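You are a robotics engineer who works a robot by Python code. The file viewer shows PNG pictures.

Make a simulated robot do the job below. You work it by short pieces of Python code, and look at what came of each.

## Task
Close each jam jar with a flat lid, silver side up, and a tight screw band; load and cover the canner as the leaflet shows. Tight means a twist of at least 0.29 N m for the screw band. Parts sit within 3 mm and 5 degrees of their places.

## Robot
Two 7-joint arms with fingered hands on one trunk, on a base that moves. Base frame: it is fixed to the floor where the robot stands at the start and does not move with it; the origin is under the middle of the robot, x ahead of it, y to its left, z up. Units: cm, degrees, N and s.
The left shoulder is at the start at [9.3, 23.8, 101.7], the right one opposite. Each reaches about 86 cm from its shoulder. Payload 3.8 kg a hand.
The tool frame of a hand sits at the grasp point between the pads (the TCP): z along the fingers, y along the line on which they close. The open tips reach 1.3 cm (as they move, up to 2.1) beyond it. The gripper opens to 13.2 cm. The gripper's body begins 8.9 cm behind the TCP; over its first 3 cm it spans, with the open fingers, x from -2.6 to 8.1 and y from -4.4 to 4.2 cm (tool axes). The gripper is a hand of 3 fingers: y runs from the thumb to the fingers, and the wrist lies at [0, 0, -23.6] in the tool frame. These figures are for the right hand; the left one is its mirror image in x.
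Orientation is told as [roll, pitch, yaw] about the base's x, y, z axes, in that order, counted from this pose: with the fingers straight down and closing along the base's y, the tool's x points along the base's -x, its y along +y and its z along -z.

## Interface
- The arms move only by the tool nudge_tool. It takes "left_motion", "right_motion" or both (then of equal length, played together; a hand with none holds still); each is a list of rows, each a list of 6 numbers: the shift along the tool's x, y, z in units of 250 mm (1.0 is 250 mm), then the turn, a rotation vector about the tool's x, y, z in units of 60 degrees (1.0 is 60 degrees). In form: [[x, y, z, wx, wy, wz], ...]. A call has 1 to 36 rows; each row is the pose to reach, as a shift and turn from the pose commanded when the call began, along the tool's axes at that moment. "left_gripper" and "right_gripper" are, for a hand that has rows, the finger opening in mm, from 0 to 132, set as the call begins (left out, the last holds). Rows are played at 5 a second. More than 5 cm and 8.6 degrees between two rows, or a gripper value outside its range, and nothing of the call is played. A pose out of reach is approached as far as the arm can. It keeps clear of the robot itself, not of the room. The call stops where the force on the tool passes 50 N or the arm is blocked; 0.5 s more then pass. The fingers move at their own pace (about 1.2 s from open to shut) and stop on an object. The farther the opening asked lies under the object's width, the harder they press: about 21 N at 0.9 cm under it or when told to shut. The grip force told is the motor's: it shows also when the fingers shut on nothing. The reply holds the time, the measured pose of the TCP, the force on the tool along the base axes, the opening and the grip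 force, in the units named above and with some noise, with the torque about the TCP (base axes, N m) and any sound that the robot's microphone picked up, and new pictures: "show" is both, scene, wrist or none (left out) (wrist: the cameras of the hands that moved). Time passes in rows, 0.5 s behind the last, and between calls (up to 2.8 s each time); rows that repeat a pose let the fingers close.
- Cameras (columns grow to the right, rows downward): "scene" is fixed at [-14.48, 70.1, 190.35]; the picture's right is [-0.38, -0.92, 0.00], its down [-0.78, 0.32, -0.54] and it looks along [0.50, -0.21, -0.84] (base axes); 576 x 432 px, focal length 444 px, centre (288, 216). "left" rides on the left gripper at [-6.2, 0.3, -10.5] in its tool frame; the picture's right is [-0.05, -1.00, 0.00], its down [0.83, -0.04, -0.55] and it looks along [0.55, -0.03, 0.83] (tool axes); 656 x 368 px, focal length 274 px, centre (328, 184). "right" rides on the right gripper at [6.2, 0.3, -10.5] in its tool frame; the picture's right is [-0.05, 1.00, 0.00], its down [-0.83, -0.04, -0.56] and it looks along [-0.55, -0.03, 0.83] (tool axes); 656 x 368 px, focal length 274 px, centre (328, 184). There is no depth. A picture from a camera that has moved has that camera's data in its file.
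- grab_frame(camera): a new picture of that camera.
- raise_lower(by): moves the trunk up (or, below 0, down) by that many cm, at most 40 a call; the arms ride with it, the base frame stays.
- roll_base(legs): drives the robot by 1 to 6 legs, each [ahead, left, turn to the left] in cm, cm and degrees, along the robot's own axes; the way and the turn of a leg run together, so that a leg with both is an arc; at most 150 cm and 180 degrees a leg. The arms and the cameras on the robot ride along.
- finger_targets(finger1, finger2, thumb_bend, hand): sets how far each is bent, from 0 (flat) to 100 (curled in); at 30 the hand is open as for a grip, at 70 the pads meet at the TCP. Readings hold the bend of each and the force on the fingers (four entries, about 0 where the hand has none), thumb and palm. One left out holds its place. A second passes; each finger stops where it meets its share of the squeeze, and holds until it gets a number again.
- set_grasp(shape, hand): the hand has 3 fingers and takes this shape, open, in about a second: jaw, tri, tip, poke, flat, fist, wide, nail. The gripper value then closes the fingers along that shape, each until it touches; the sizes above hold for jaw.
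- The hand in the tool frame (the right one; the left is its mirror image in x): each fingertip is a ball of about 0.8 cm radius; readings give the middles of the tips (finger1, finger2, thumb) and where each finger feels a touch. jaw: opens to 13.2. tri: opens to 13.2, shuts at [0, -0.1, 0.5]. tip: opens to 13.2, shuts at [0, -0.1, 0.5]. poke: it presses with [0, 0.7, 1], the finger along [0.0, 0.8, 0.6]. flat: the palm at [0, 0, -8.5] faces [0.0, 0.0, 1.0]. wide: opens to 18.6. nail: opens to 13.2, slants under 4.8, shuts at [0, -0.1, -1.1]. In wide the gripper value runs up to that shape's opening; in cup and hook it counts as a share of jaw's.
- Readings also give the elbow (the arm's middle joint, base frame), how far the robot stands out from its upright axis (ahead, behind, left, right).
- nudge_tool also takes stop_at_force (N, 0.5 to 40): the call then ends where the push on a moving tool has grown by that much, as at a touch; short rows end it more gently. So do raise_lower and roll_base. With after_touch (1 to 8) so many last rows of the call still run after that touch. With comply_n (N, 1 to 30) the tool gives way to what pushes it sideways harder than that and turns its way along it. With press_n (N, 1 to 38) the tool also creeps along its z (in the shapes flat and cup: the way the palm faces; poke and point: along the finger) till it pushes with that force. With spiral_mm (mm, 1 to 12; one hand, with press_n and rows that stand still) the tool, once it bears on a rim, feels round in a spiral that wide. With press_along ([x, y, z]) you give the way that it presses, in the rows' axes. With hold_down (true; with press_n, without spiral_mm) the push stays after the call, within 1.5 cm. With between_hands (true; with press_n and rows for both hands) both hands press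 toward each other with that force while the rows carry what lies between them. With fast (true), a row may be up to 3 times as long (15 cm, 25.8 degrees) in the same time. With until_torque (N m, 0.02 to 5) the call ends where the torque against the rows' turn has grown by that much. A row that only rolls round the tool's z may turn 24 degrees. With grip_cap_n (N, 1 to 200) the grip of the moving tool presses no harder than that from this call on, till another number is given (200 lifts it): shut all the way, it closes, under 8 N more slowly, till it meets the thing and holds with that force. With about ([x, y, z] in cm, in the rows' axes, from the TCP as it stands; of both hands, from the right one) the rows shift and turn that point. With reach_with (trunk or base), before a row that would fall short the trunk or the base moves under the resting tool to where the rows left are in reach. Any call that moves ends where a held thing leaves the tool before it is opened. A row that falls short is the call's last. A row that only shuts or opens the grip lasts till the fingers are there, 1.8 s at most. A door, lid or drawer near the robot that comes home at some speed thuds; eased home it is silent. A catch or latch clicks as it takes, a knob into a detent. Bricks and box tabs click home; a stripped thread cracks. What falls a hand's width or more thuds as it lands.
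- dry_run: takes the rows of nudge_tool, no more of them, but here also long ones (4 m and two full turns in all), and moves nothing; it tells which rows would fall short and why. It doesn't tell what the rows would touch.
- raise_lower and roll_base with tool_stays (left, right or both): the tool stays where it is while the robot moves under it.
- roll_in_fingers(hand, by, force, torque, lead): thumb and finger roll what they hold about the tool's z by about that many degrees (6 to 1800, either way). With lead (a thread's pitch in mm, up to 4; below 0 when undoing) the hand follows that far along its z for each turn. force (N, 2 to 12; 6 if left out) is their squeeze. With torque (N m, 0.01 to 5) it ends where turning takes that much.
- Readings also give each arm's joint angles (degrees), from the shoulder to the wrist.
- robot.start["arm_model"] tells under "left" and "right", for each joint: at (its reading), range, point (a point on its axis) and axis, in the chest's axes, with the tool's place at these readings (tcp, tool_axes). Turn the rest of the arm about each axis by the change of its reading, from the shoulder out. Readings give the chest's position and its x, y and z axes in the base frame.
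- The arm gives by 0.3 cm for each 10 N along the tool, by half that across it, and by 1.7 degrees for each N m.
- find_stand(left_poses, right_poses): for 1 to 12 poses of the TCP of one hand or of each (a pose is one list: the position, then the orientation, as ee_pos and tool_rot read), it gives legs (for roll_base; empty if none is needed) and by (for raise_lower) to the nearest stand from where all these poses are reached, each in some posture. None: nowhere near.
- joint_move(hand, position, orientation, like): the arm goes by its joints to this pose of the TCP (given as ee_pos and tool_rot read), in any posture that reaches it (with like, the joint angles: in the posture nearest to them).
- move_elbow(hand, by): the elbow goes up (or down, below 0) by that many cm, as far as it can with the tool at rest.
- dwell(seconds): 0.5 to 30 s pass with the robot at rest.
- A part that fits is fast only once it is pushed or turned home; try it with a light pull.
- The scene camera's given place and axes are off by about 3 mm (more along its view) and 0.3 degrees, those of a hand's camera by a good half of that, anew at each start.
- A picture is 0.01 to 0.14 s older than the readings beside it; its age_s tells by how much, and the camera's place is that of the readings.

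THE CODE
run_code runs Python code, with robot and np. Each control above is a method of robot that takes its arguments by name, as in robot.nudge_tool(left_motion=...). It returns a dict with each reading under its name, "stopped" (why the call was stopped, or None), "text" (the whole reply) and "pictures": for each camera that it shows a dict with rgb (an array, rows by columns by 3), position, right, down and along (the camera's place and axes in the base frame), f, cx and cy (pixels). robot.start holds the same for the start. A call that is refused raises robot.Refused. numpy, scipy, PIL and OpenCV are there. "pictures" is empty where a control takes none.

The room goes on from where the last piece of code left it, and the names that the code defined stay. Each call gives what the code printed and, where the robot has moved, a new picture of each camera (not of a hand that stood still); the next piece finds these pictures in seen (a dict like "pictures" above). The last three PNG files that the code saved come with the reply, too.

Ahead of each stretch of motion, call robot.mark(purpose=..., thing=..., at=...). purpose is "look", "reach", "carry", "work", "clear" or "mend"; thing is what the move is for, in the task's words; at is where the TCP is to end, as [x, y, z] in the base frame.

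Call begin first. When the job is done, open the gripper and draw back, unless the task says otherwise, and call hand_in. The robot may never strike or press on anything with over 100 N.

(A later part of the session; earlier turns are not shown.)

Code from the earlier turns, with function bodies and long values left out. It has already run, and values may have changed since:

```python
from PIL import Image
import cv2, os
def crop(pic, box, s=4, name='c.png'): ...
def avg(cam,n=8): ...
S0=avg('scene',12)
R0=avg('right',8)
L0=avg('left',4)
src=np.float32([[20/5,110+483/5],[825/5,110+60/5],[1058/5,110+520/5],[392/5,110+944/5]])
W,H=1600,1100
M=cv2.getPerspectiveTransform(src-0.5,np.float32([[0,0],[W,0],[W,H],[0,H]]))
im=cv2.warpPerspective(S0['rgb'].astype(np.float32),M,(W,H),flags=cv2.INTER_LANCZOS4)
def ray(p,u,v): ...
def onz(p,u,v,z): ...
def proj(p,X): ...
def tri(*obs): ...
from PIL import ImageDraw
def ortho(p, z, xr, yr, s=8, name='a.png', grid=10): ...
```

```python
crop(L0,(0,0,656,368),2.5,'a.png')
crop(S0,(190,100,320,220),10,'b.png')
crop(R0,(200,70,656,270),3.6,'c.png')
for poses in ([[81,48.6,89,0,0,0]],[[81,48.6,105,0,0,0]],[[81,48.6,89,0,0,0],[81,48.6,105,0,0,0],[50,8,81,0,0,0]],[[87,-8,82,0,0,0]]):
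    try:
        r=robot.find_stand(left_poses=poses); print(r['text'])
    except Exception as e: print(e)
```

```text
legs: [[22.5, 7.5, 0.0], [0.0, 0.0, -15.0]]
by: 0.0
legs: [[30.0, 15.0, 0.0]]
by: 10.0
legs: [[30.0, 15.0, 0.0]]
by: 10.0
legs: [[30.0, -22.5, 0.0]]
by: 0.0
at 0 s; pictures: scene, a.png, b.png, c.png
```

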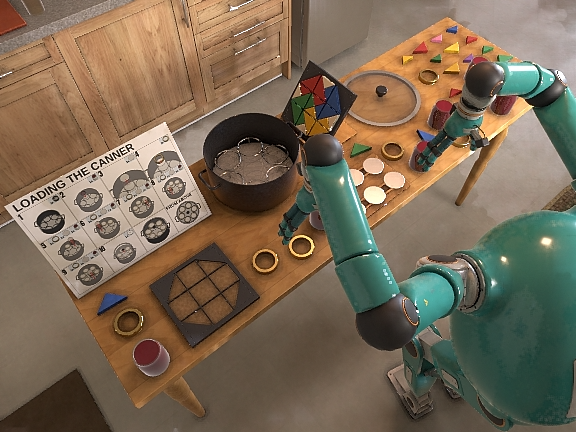

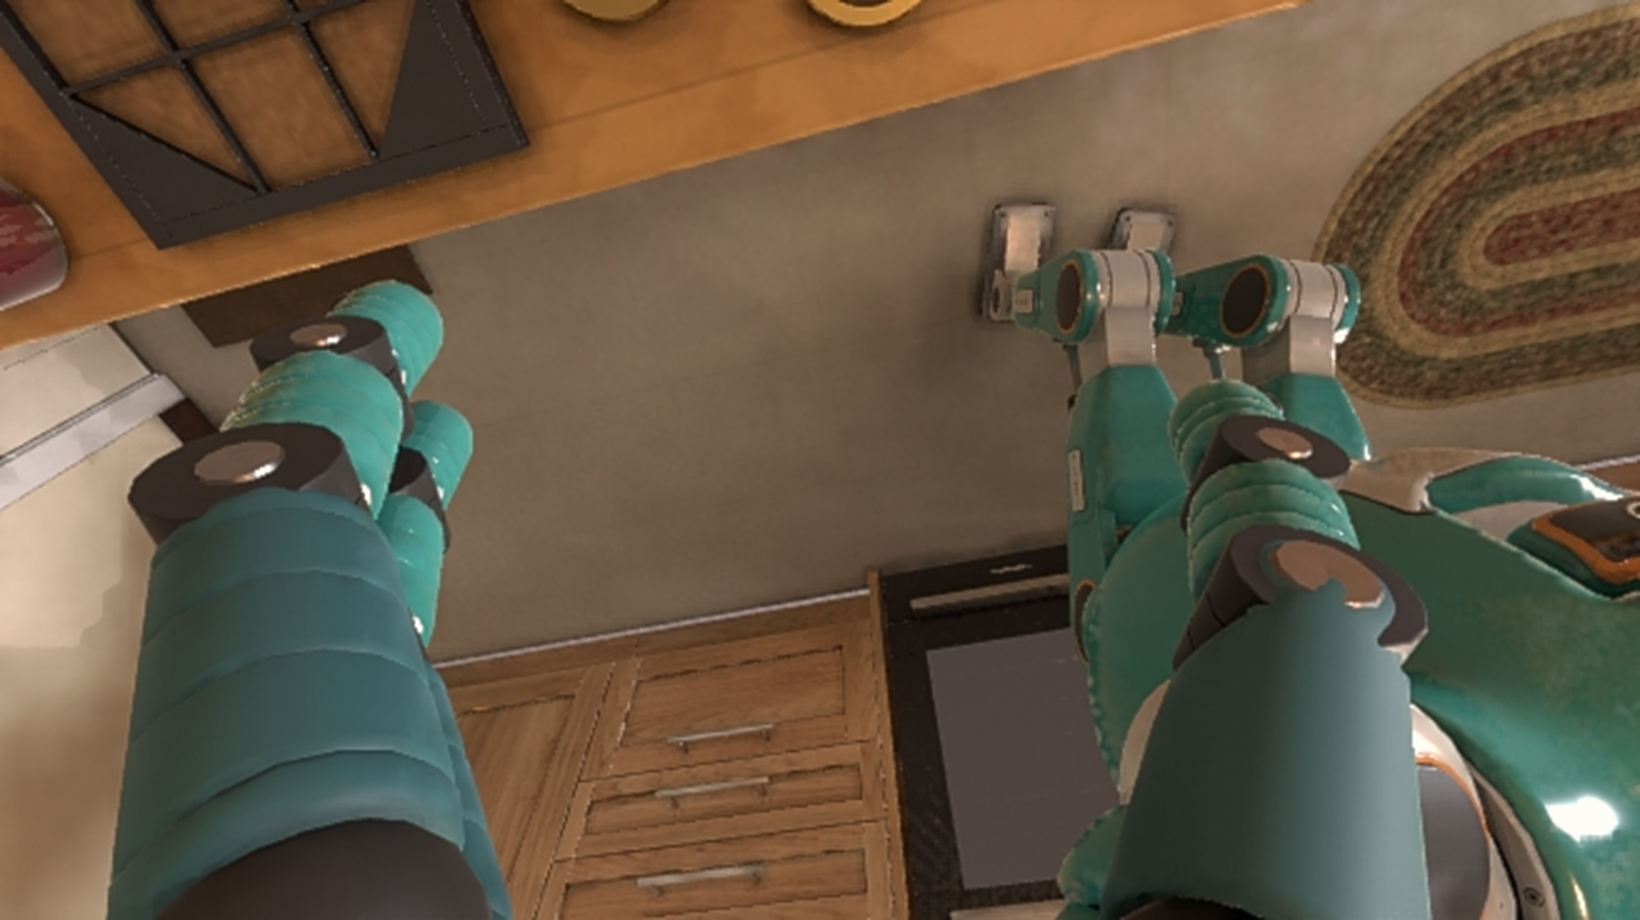

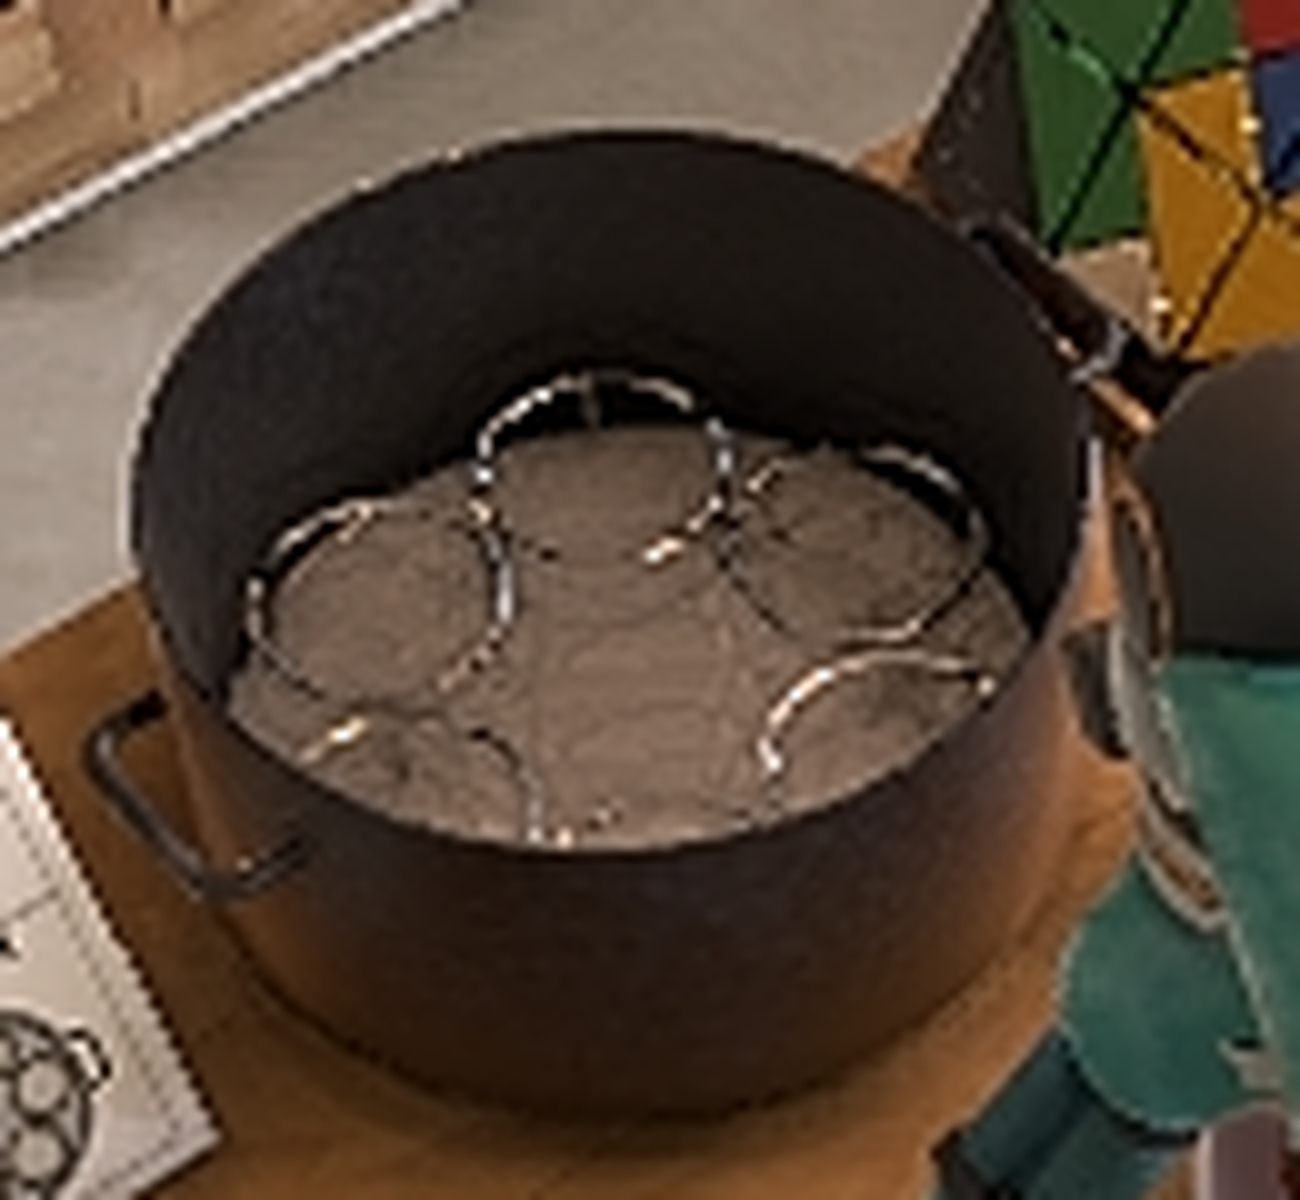

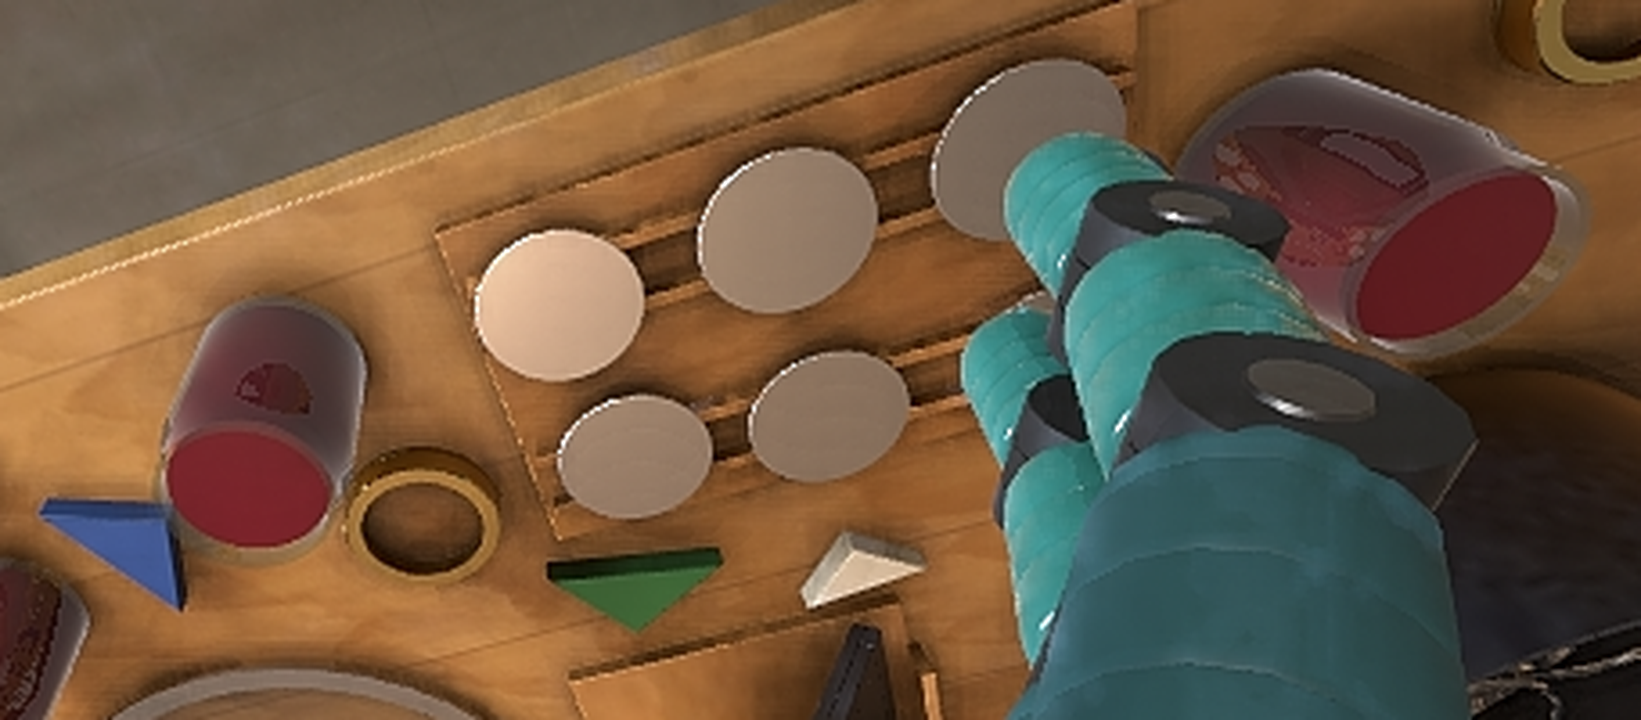

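```python
for n,s,r in [('tray near right',(649,743),(526,145)),('tray near left',(483,867),(162,248)),('knee',(1027,880),(1071,296)),('toe L',(967,931),(994,206))]:
    print(n,tri((S0,s[0]/2.5,s[1]/2.5),(L0,r[0]/2.5,r[1]/2.5)))
# table front edge: planes from the three cameras
def plane(p,a,b):
    o,d1=ray(p,*a);_,d2=ray(p,*b);n=np.cross(d1,d2);return n/np.linalg.norm(n),o
for z in (76,77,77.5,78,79):
    e=[onz(L0,0,347/2.5,z),onz(L0,1310/2.5,2/2.5,z),onz(R0,0,565/2.5,z),onz(R0,800/2.5,290/2.5,z),onz(R0,1560/2.5,22/2.5,z),onz(S0,338/2.5,1014/2.5,z),onz(S0,1333/2.5,263/2.5,z)]
    print(z,[np.round(x[:2],1).tolist() for x in e])
from scipy.optimize import least_squares
def fitcirc(p,pts,z):
    P=np.array([onz(p,u,v,z)[:2] for u,v in pts])
    r=least_squares(lambda q:np.linalg.norm(P-q[:2],axis=1)-q[2],[*P.mean(0),5])
    return r.x,np.std(r.fun)
rim=[(190+x/10,100+y/10) for x,y in [(630,128),(450,153),(280,245),(160,385),(131,510),(160,630),(240,735),(400,820),(600,855),(800,820),(960,740),(1060,610),(1095,470),(1060,345),(900,190),(780,145)]]
base=[(190+x/10,100+y/10) for x,y in [(230,905),(330,1010),(480,1085),(660,1115),(800,1095),(920,1040)]]
print('base',fitcirc(S0,base,77.8))
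for z in (88,90,92,94): print(z,fitcirc(S0,rim,z))
rings={'back':[(600,372),(520,400),(480,470),(500,535),(560,560),(660,550),(722,500),(725,440),(680,395)],
'left':[(380,505),(290,540),(252,610),(290,680),(370,705),(460,680),(505,600),(490,535)],
'right':[(880,452),(780,470),(725,540),(780,625),(890,635),(975,570),(970,500)],
'fr':[(770,770),(775,720),(820,675),(900,652),(985,682)],
'fl':[(310,750),(350,725),(420,712),(490,740),(530,790),(535,830)]}
for k,v in rings.items():
    print(k,fitcirc(S0,[(190+x/10,100+y/10) for x,y in v],81))
```

```text
tray near right (array([30.03, 59.48, 80.25]), [0.33, 0.33])
tray near left (array([23.94, 79.38, 80.89]), [0.15, 0.15])
knee (array([ 9.1 , 14.39, 38.5 ]), [0.77, 0.77])
toe L (array([11.  , 15.85,  3.46]), [0.06, 0.06])
76 [[15.0, 97.6], [37.8, 20.3], [63.5, -60.5], [44.8, 2.9], [33.3, 40.9], [17.4, 96.7], [63.7, -59.1]]
77 [[15.5, 96.3], [37.8, 20.9], [62.7, -58.8], [44.5, 2.9], [33.2, 40.0], [17.1, 96.4], [63.1, -58.0]]
77.5 [[15.7, 95.7], [37.8, 21.2], [62.2, -58.0], [44.3, 3.0], [33.2, 39.5], [17.0, 96.3], [62.7, -57.4]]
78 [[16.0, 95.0], [37.8, 21.5], [61.8, -57.2], [44.1, 3.0], [33.2, 39.1], [16.9, 96.2], [62.4, -56.9]]
79 [[16.5, 93.8], [37.7, 22.1], [61.0, -55.5], [43.8, 3.0], [33.1, 38.2], [16.6, 96.0], [61.7, -55.7]]
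base (array([71.89, 45.43, 15.13]), np.float64(0.10587007206350385))
88 (array([73.7 , 45.69, 14.62]), np.float64(0.07887872424611773))
90 (array([71.97, 46.17, 14.33]), np.float64(0.07733737154956513))
92 (array([70.25, 46.65, 14.05]), np.float64(0.07579601885301175))
94 (array([68.53, 47.12, 13.76]), np.float64(0.0742546661564577))
back (array([79.99, 44.37,  4.11]), np.float64(0.09206900227519431))
left (array([77.34, 52.8 ,  4.13]), np.float64(0.10249454155579786))
right (array([73.86, 37.99,  4.06]), np.float64(0.07629498534603667))
fr (array([65.48, 39.9 ,  3.96]), np.float64(0.035227713701945405))
fl (array([68.87, 54.97,  4.11]), np.float64(0.06923382508181025))
at 0 s; pictures: none, as the robot has not moved
```

```python
from scipy.spatial.transform import Rotation as Rot
RD=np.diag([-1.,1,-1])
def rpy2R(r): return Rot.from_euler('xyz',r,degrees=True).as_matrix()@RD
def R2rpy(R): return Rot.from_matrix(R@RD.T).as_euler('xyz',degrees=True)
AM=robot.start['arm_model']
def fk_chest(h,q):
    m=AM[h];R=np.eye(3);t=np.zeros(3);pts=[];axs=[]
    for i in range(7):
        p=np.array(m['point'][i]);a=np.array(m['axis'][i]);a=a/np.linalg.norm(a)
        pts.append(R@p+t);axs.append(R@a)
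        Ri=Rot.from_rotvec(a*np.radians(q[i]-m['at'][i])).as_matrix()
        t=R@(p-Ri@p)+t;R=R@Ri
    return R@np.array(m['tcp'])+t,R@np.array(m['tool_axes']).T,np.array(pts),np.array(axs)
def fk(h,q,ch):
    cp,cR=ch;p,R,pts,axs=fk_chest(h,q)
    return cR@p+cp,cR@R,pts@cR.T+cp,axs@cR.T
def chest(r): return np.array(r['chest position']),np.array(r['chest axes']).T
st=robot.start
for h in('left','right'):
    p,R,pts,_=fk(h,st[h+'_joint angles'],chest(st));print(p,R2rpy(R),pts)
TH=np.radians(16.5);EU=np.array([np.cos(TH),np.sin(TH),0]);EV=np.array([-np.sin(TH),np.cos(TH),0])
def uv(p): return np.array([p[0]*EU[0]+p[1]*EU[1],p[0]*EV[0]+p[1]*EV[1]])
def xy(u,v,z=0): return u*EU+v*EV+np.array([0,0,z])
print('legs',uv(onz(S0,1145/2.5,512/2.5,0)),uv(onz(S0,508/2.5,1040/2.5,0)))
print('stand top',tri((S0,893/2.5,241/2.5),(R0,980/2.5,890/2.5)),tri((S0,830/2.5,345/2.5),(R0,1100/2.5,612/2.5)))
crop(R0,(230,140,360,245),11,'a.png')
crop(S0,(100,295,190,385),12,'b.png')
crop(R0,(510,20,656,180),8,'c.png')
```

```text
[ 30.32  44.62 107.05] [ 0.08 -0.06  0.04] [[  6.92  17.42 101.5 ]
 [  9.37  23.86 101.75]
 [  6.16  30.61 107.89]
 [  1.37  46.61 123.36]
 [ 10.56  47.35 127.16]
 [ 30.29  44.59 130.68]
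 [ 30.3   44.59 125.19]]
[ 36.98   4.49 105.25] [-0.03 -0.01  0.07] [[  6.92 -17.36 101.5 ]
 [  9.84 -23.21 103.69]
 [ 19.01 -23.61 106.73]
 [ 40.08 -21.9  115.19]
 [ 40.97 -13.38 120.28]
 [ 36.98   4.5  128.88]
 [ 36.98   4.49 123.38]]
legs [ 51.15 -78.55] [49.17 79.59]
stand top (array([72.52, 11.57, 97.16]), [0.1, 0.1]) (array([67.06, 21.22, 84.97]), [2.42, 2.42])
at 0 s; pictures: a.png, b.png, c.png
```

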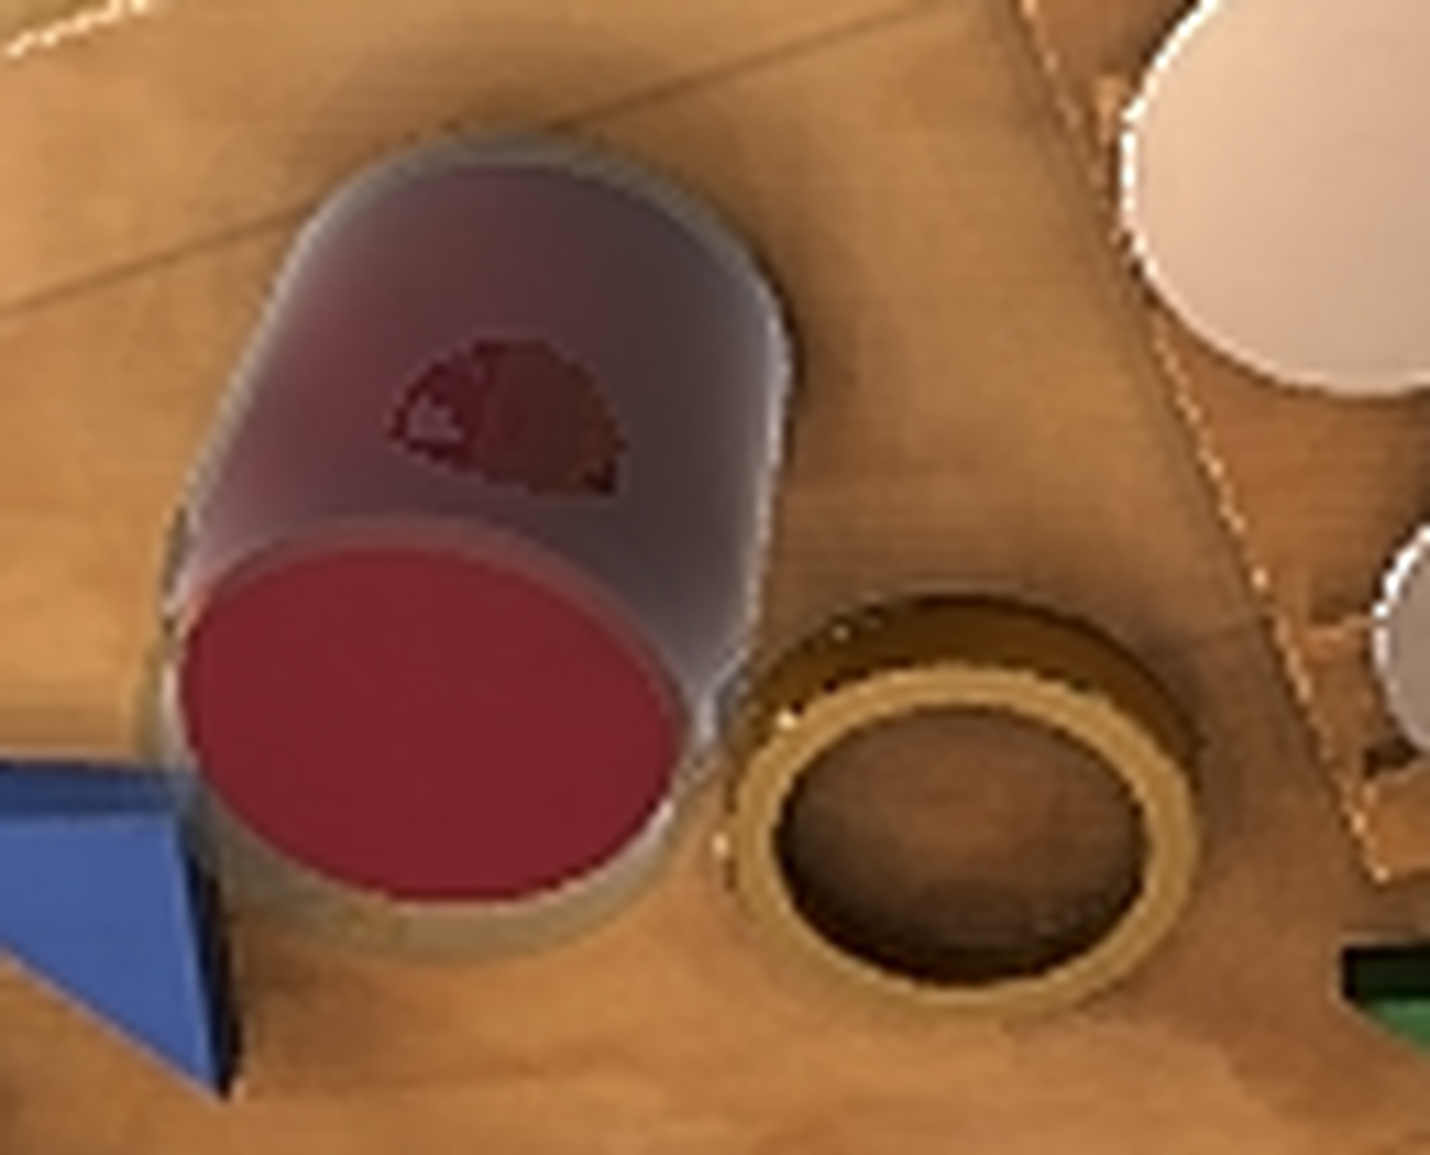

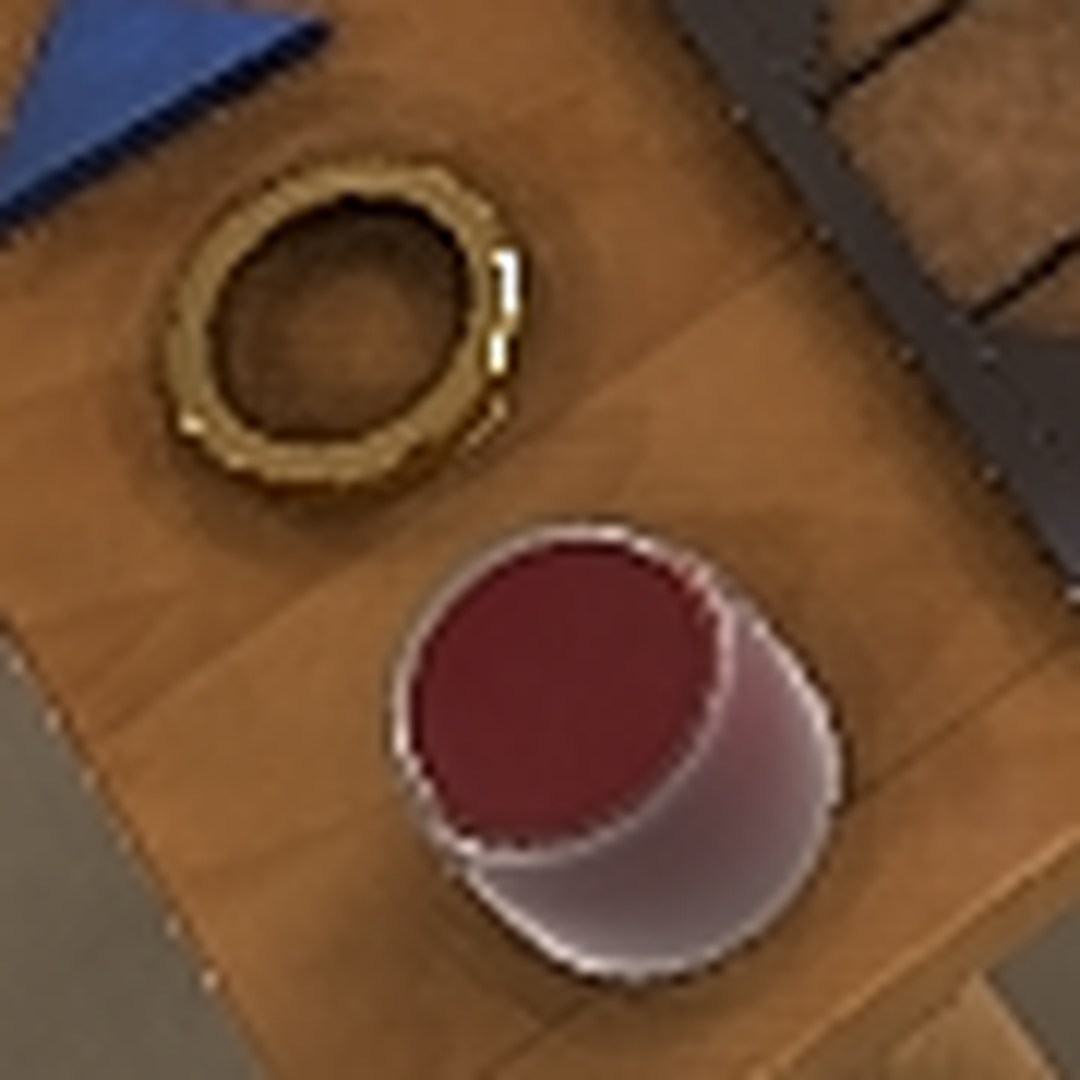

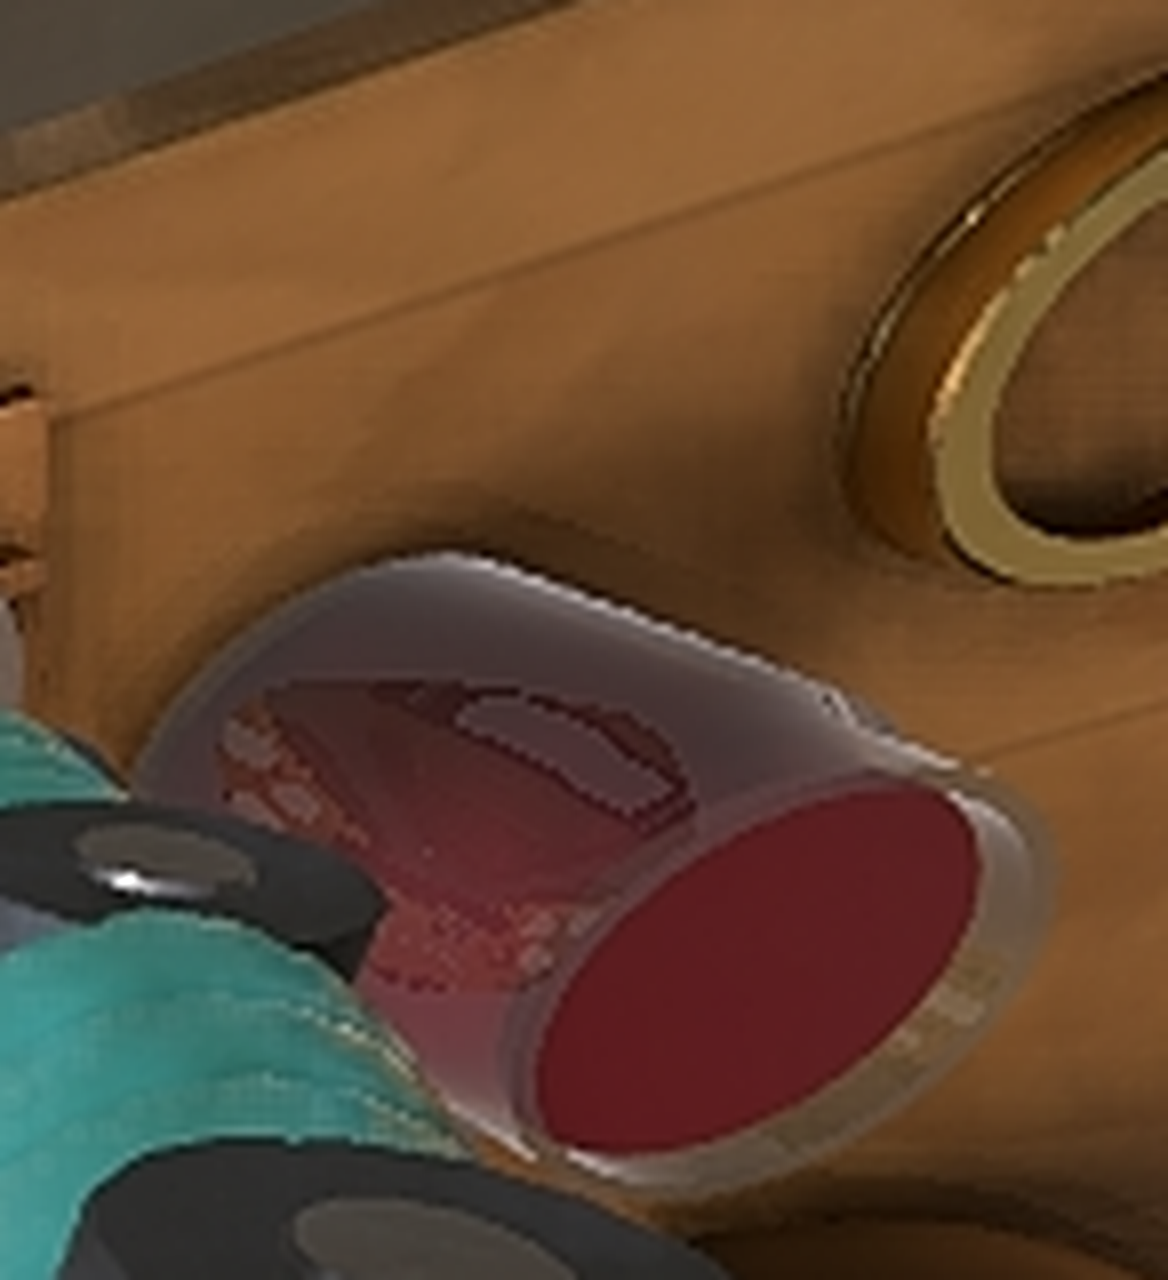

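```python
def P(l,ox,oy,s): return [(ox+x/s,oy+y/s) for x,y in l]
jb=P([(300,232),(380,165),(500,130),(620,155),(730,225),(785,310),(797,370)],230,140,11)
jam=P([(180,670),(230,590),(330,548),(430,543),(560,580),(650,660),(683,740),(640,835),(540,893),(440,903),(320,870),(220,780)],230,140,11)
mouth=P([(140,700),(230,895),(340,950),(460,965),(600,930),(690,850),(400,520),(540,545),(260,548)],230,140,11)
bt=P([(735,830),(770,740),(860,680),(960,662),(1080,690),(1170,770),(1198,860),(1150,965),(1060,1010),(960,1015),(840,975),(760,905)],230,140,11)
bb=P([(760,680),(840,620),(950,593),(1060,610),(1150,665),(1195,740)],230,140,11)
for zt in (78,79):
    print('table',zt,'jar base',fitcirc(R0,jb,zt),'band base',fitcirc(R0,bb,zt))
    for dz in (7,8,9,10): print(dz,fitcirc(R0,jam,zt+dz),fitcirc(R0,mouth,zt+dz))
    for dz in (1.2,1.6,2): print(dz,fitcirc(R0,bt,zt+dz))
RNG=np.array(AM['left']['range'])
def ik(h,p,R,ch,q0,w=0.002,qref=None):
    qref=np.array(q0 if qref is None else qref,float)
    def f(q):
        pp,RR,_,_=fk(h,q,ch)
        return np.r_[pp-p,20*Rot.from_matrix(RR@R.T).as_rotvec(),w*(q-qref)]
    r=least_squares(f,np.clip(q0,RNG[:,0]+.1,RNG[:,1]-.1),bounds=(RNG[:,0],RNG[:,1]))
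    return r.x,np.linalg.norm(r.fun[:6])
```

```text
table 78 jar base (array([53.28, -4.32,  3.84]), np.float64(0.02254609797564733)) band base (array([61.47,  1.4 ,  3.81]), np.float64(0.011262370617067896))
7 (array([54.43, -4.76,  3.07]), np.float64(0.09710200851833913)) (array([54.86, -4.95,  3.71]), np.float64(0.048728007675737754))
8 (array([53.66, -4.45,  2.97]), np.float64(0.09394216444029177)) (array([54.07, -4.63,  3.59]), np.float64(0.047142325681734085))
9 (array([52.88, -4.14,  2.87]), np.float64(0.090782320362247)) (array([53.28, -4.31,  3.47]), np.float64(0.045556643687729236))
10 (array([52.11, -3.83,  2.77]), np.float64(0.08762247628420203)) (array([52.49, -3.99,  3.35]), np.float64(0.04397096169372561))
1.2 (array([61.76,  1.49,  3.65]), np.float64(0.09683437105311642))
1.6 (array([61.42,  1.53,  3.61]), np.float64(0.09577404396794804))
2 (array([61.08,  1.57,  3.57]), np.float64(0.09471371688277738))
table 79 jar base (array([52.68, -4.07,  3.74]), np.float64(0.021948533756839944)) band base (array([60.65,  1.49,  3.71]), np.float64(0.0109638715283554))
7 (array([53.66, -4.45,  2.97]), np.float64(0.09394216444029177)) (array([54.07, -4.63,  3.59]), np.float64(0.047142325681734085))
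8 (array([52.88, -4.14,  2.87]), np.float64(0.090782320362247)) (array([53.28, -4.31,  3.47]), np.float64(0.045556643687729236))
9 (array([52.11, -3.83,  2.77]), np.float64(0.08762247628420203)) (array([52.49, -3.99,  3.35]), np.float64(0.04397096169372561))
10 (array([51.33, -3.52,  2.67]), np.float64(0.08446263220615637)) (array([51.71, -3.68,  3.23]), np.float64(0.042385279699721314))
1.2 (array([60.91,  1.59,  3.55]), np.float64(0.09418355334019285))
1.6 (array([60.57,  1.62,  3.51]), np.float64(0.09312322625502355))
2 (array([60.23,  1.66,  3.47]), np.float64(0.09206289916985284))
at 0 s; pictures: none, as the robot has not moved
```

```python
LOG=[];last=robot.start
def show(r,hs=('left','right'),extra=True):
    s=f"t={r['time_s']} stopped={r['stopped']}"
    for h in hs:
        s+=f"\n {h}: p={r[h+'_ee_pos']} rot={r[h+'_tool_rot']} F={r[h+'_wrist_force']} T={r[h+'_wrist_torque']} open={r[h+'_opening']} grip={r[h+'_finger_force']}\n   q={r[h+'_joint angles']} elbow={r[h+'_elbow']}"
    if extra: s+=f"\n base={r['robot x, y, heading']} chest={r['chest position']} pitch={np.degrees(np.arcsin(r['chest axes'][2][0])):.1f}"
    print(s)
def rec(r):
    global last
    last=r;LOG.append({k:v for k,v in r.items() if k!='pictures'});return r
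robot.mark(purpose='reach',thing='flat lid',at=[45,25,92])
r=rec(robot.raise_lower(by=10,tool_stays='both'));print(r['text'])
```

```text
time_s: 2.2
left_ee_pos: [30.25, 44.47, 106.9]
left_tool_rot: [0.0, 0.1, 0.1]
left_wrist_force: [0.1, -0.1, -0.7]
left_wrist_torque: [-0.02, 0.0, -0.02]
left_opening: 13.21
left_finger_force: 0.1
left_shape: jaw
left_bend: [30.0, 30.0, 30.0]
left_finger forces: [0.0, 0.0, 0.1, 0.1, 0.1, 0.1]
left_fingertips: [[-1.23, 7.44, 0.54], [1.31, 7.38, 0.54], [0.01, -7.55, 0.44]]
left_joint angles: [67.5, 135.5, -41.3, 119.7, -53.2, 85.4, -75.3]
left_elbow: [0.76, 49.57, 131.26]
right_ee_pos: [36.88, 4.53, 105.09]
right_tool_rot: [0.0, 0.1, 0.0]
right_wrist_force: [-0.4, -0.7, 0.1]
right_wrist_torque: [0.02, -0.01, -0.02]
right_opening: 13.18
right_finger_force: 0.0
right_shape: jaw
right_bend: [30.0, 30.0, 30.0]
right_finger forces: [0.0, 0.0, 0.1, 0.0, 0.0, 0.0]
right_fingertips: [[1.24, 7.48, 0.52], [-1.16, 7.36, 0.52], [-0.1, -7.59, 0.48]]
right_joint angles: [117.6, 32.1, -58.6, 102.4, 104.2, -104.3, 9.1]
right_elbow: [38.41, -24.1, 120.82]
trunk travel left (down, up): [-42.5, 5.7]
robot x, y, heading: [0.09, -0.0, -0.1]
stands out: [45.2, 28.0, 57.2, 31.5]
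chest position: [2.37, -0.05, 112.76]
chest axes: [[0.9387, 0.0, -0.3447], [0.0, 1.0, 0.0], [0.3447, 0.0, 0.9387]]
at 2 s; pictures: scene
```

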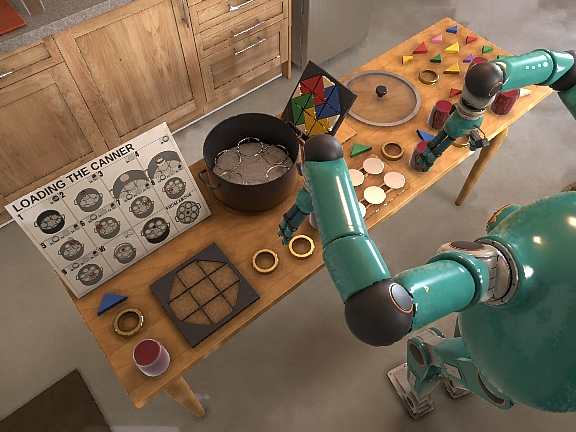

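```python
S1=avg('scene',8);L1=avg('left',4)
crop(L1,(330,40,656,368),4,'a.png');crop(S1,(300,130,576,432),4,'b.png');crop(S1,(380,0,576,180),6,'c.png')
print(L1['position'])
```

```text
[ 36.46  44.95 117.41]
at 2 s; pictures: a.png, b.png, c.png
```

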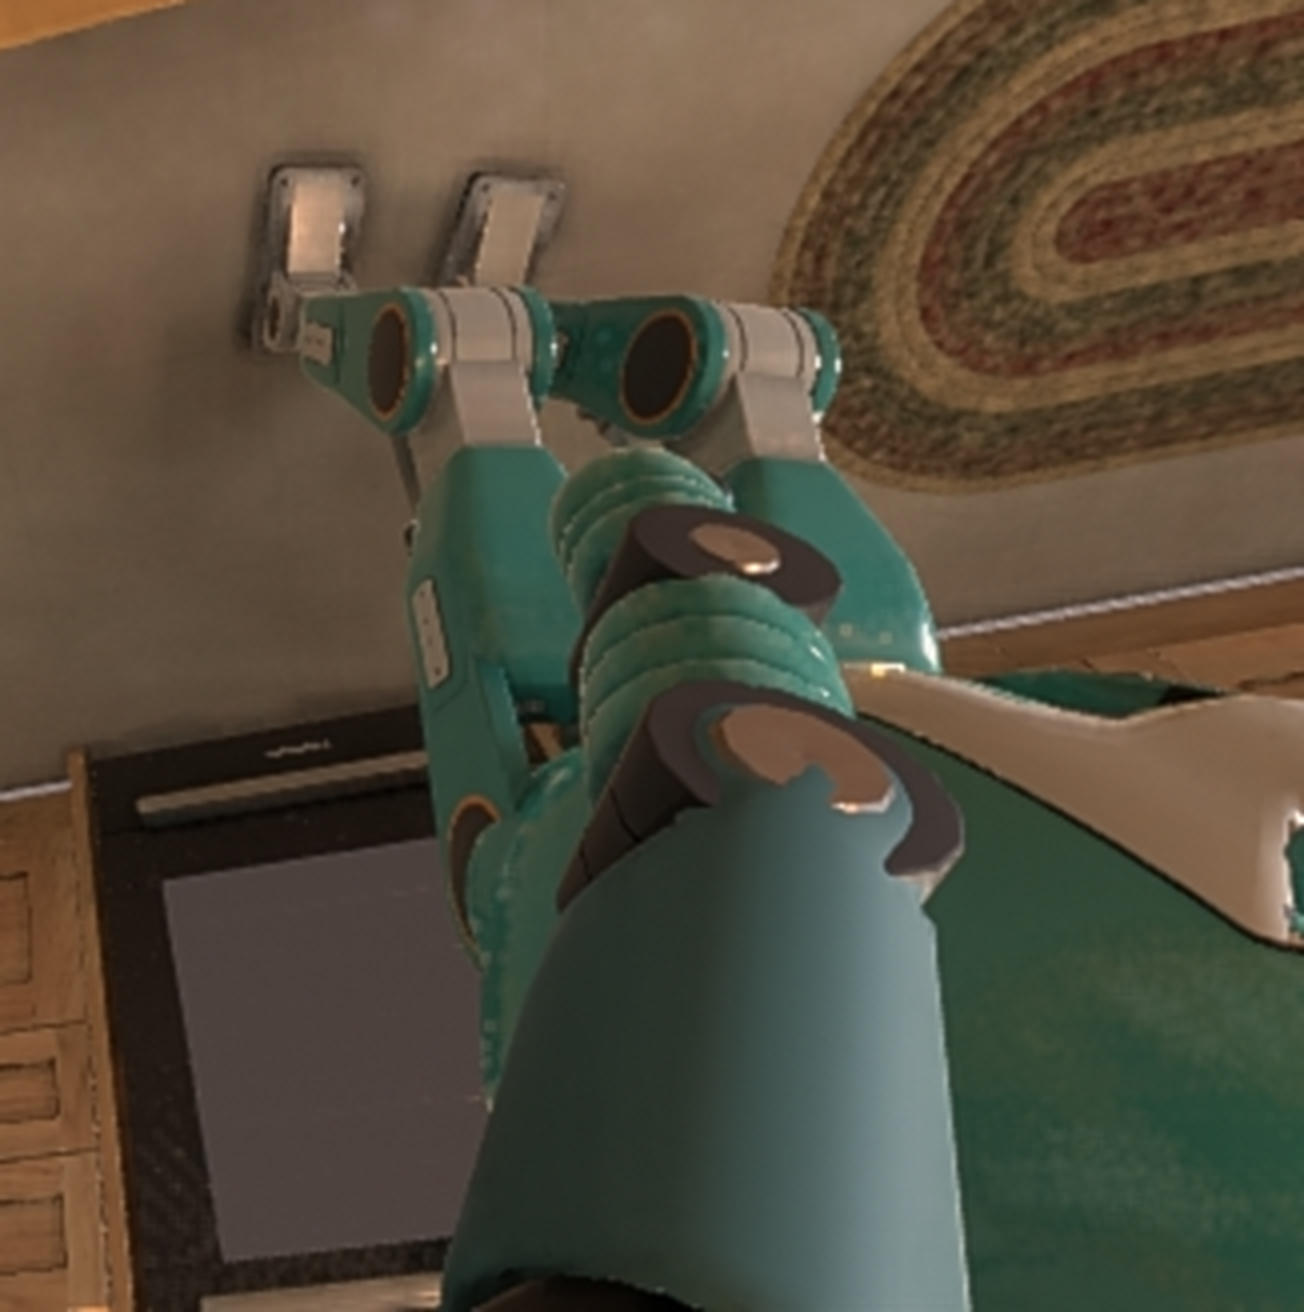

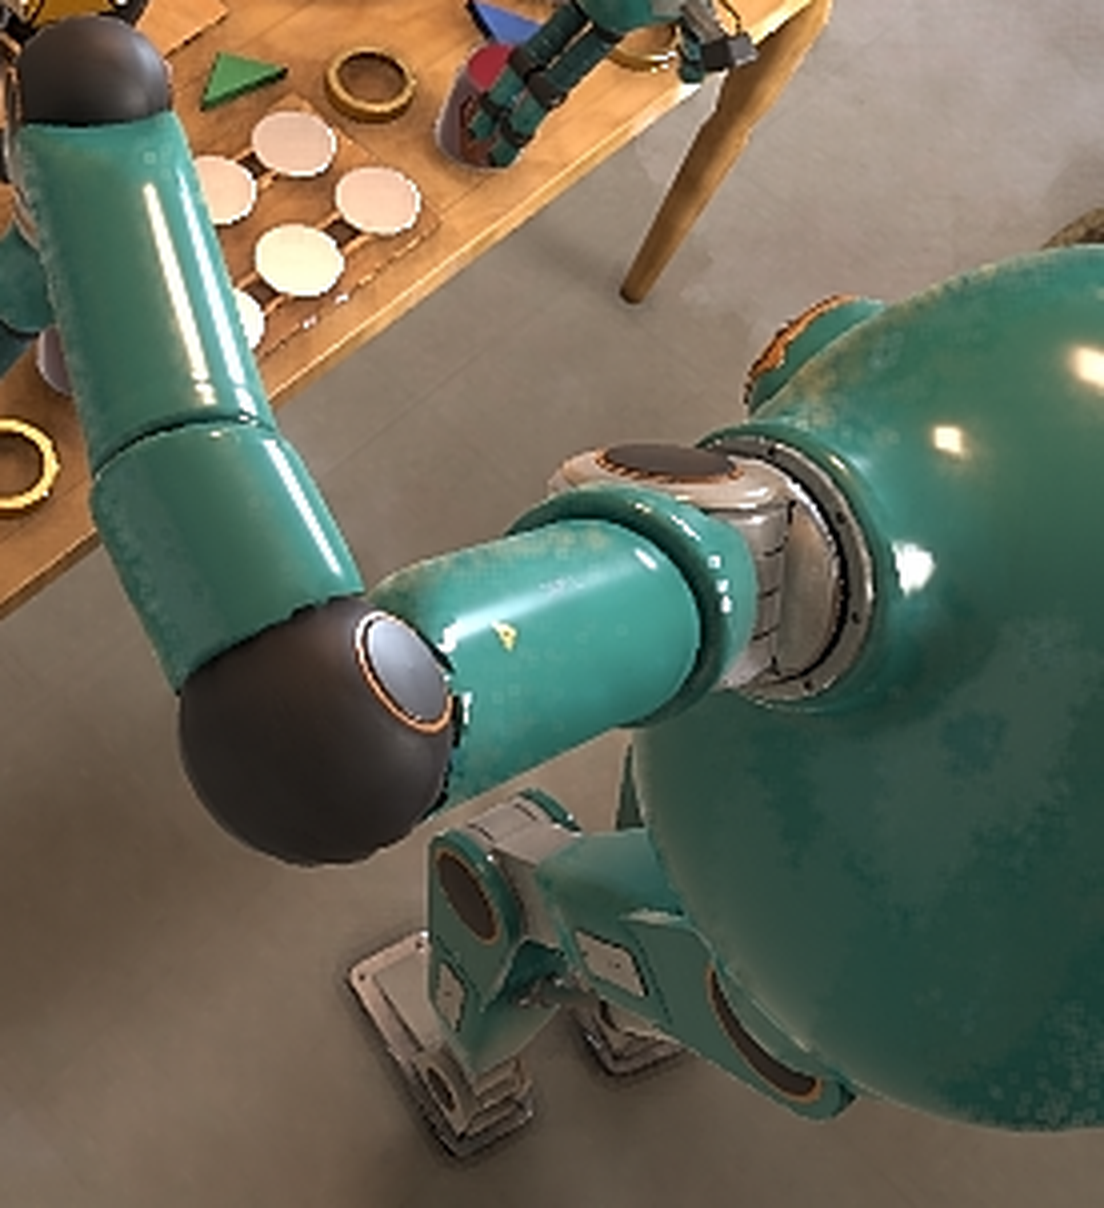

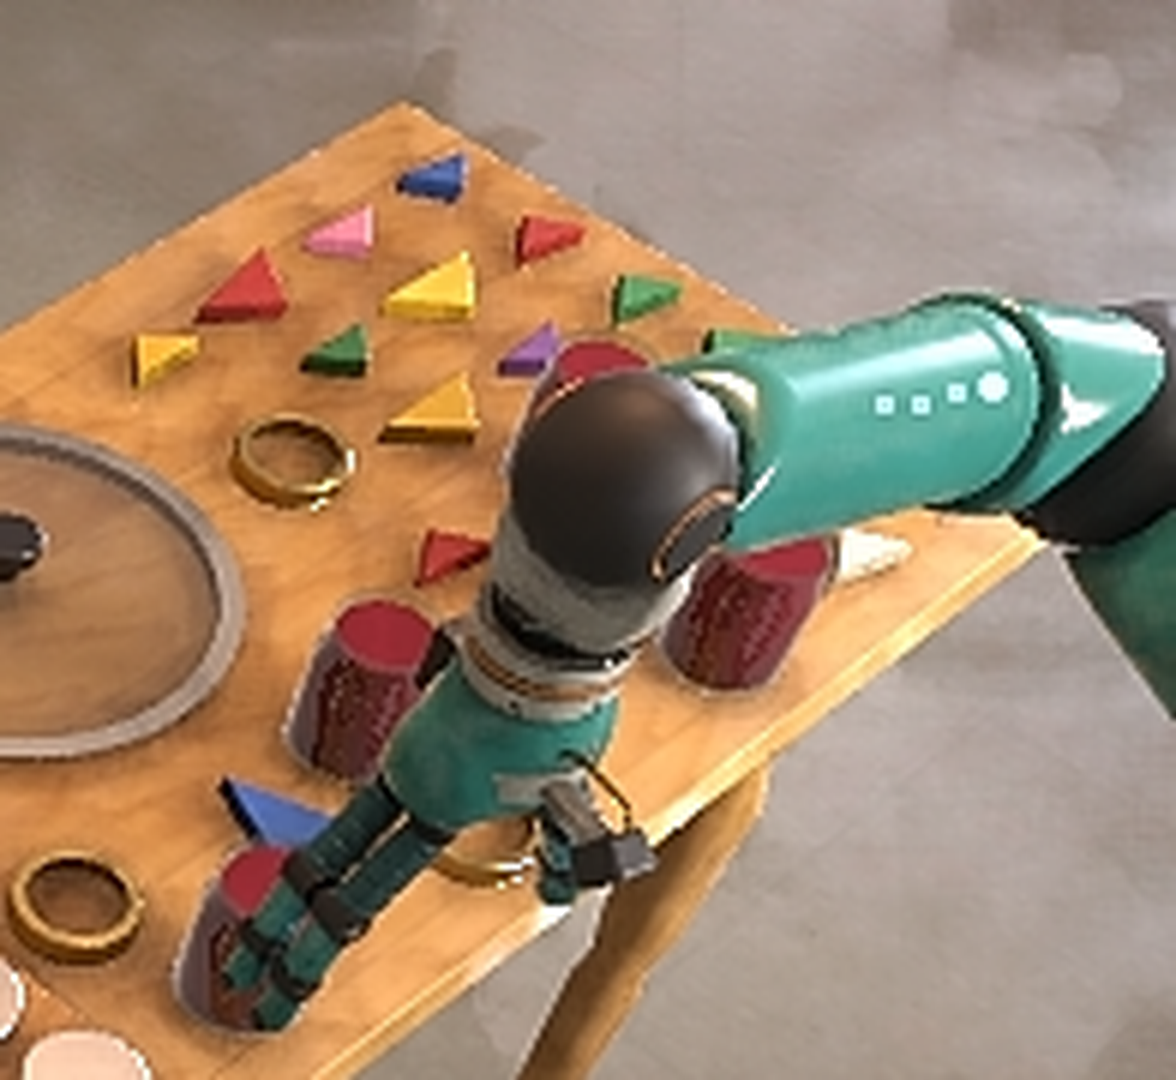

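```python
def ony(p,u,v,y):
    o,d=ray(p,u,v);return o+d*(y-o[1])/d[1]
for a,b,y in [(870,665,0),(1000,672,0),(1100,672,0),(1200,690,0),(1304,700,0),(935,650,-12),(820,460,-10),(780,305,-10),(490,448,10),(460,850,16)]:
    print(a,b,ony(L1,330+a/4,40+b/4,y))
print(tri((S1,300+760/4,130+1040/4),(L1,330+465/4,40+865/4)))
CH0=(np.array([2.28,0,112.76]),np.array(last['chest axes']).T)
def chat(x,y,hd):
    Rz=Rot.from_euler('z',hd,degrees=True).as_matrix()
    return np.array([x,y,0])+Rz@CH0[0],Rz@CH0[1]
def Rside(head,pitch,hand='right'):
    a,b=np.radians([head,pitch]);z=np.array([np.cos(a)*np.cos(b),np.sin(a)*np.cos(b),-np.sin(b)])
    x=np.array([np.cos(a)*np.sin(b),np.sin(a)*np.sin(b),np.cos(b)])
    if hand=='left':x=-x
    return np.stack([x,np.cross(z,x),z],1)
def Rtop(yaw): return rpy2R([0,0,yaw])
CAN=np.array([71.5,46.3])
qL=np.array(last['left_joint angles']);qR=np.array(last['right_joint angles'])
for hd in (0,-15):
  for bu in (24,28,32):
    b=xy(bu,4 if hd==0 else 6)
    ch=chat(b[0],b[1],hd)
    for ang in (30,-30):
        c=CAN+8.65*np.array([np.cos(np.radians(16.5+ang)),np.sin(np.radians(16.5+ang))])
        for z in (102,89):
            q,e=ik('left',np.r_[c,z],Rtop(0),ch,qL);print(hd,bu,ang,z,q.round(),round(e,2))
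```

```text
870 665 [ 5.09  0.   74.95]
1000 672 [ 9.05  0.   80.41]
1100 672 [11.65  0.   83.65]
1200 690 [13.31  0.   86.74]
1304 700 [15.   0.  89.3]
935 650 [  0.25 -12.    66.66]
820 460 [  6.25 -10.    54.59]
780 305 [ 13.11 -10.    45.1 ]
490 448 [ 4.65 10.   51.84]
460 850 [-9.5  16.   74.42]
(array([-12.16,  14.37,  73.11]), [0.08, 0.08])
0 24 30 102 [ 98.  78. -59.  73. -86. 104. -72.] 0.0
0 24 30 89 [ 84.  77. -61.  77. -89.  88. -70.] 0.0
0 24 -30 102 [103.  69. -62.  72. -86. 103. -62.] 0.0
0 24 -30 89 [ 90.  68. -64.  77. -90.  90. -61.] 0.0
0 28 30 102 [ 93.  84. -54.  85. -83. 103. -65.] 0.0
0 28 30 89 [ 79.  83. -58.  89. -88.  87. -64.] 0.0
0 28 -30 102 [100.  74. -59.  85. -84. 104. -55.] 0.0
0 28 -30 89 [-62. 147.  69.  78. -67.  70. -63.] 0.02
0 32 30 102 [ 89.  90. -50.  96. -80. 102. -59.] 0.0
0 32 30 89 [ 75.  88. -55. 100. -87.  85. -58.] 0.0
0 32 -30 102 [ 97.  79. -56.  96. -81. 103. -48.] 0.0
0 32 -30 89 [ 83.  77. -59. 100. -90.  89. -47.] 0.0
-15 24 30 102 [ 74. 103. -45.  87. -76.  98. -67.] 0.0
-15 24 30 89 [ 62. 101. -53.  91. -78.  78. -66.] 0.0
-15 24 -30 102 [ 86.  92. -50.  88. -81. 102. -56.] 0.0
-15 24 -30 89 [ 72.  91. -55.  92. -85.  84. -55.] 0.0
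-15 28 30 102 [ 67. 111. -42.  97. -70.  93. -64.] 0.0
-15 28 30 89 [ 58. 108. -52. 102. -76.  72. -62.] 0.0
-15 28 -30 102 [ 82.  98. -47.  98. -77. 100. -50.] 0.0
-15 28 -30 89 [ 68.  96. -52. 103. -84.  81. -49.] 0.0
-15 32 30 102 [ 61. 120. -41. 107. -64.  86. -62.] 0.0
-15 32 30 89 [ 55. 115. -53. 111. -74.  67. -58.] 0.0
-15 32 -30 102 [ 77. 103. -43. 108. -73.  97. -45.] 0.0
-15 32 -30 89 [ 65. 100. -51. 112. -83.  78. -43.] 0.0
at 2 s; pictures: none, as the robot has not moved
```

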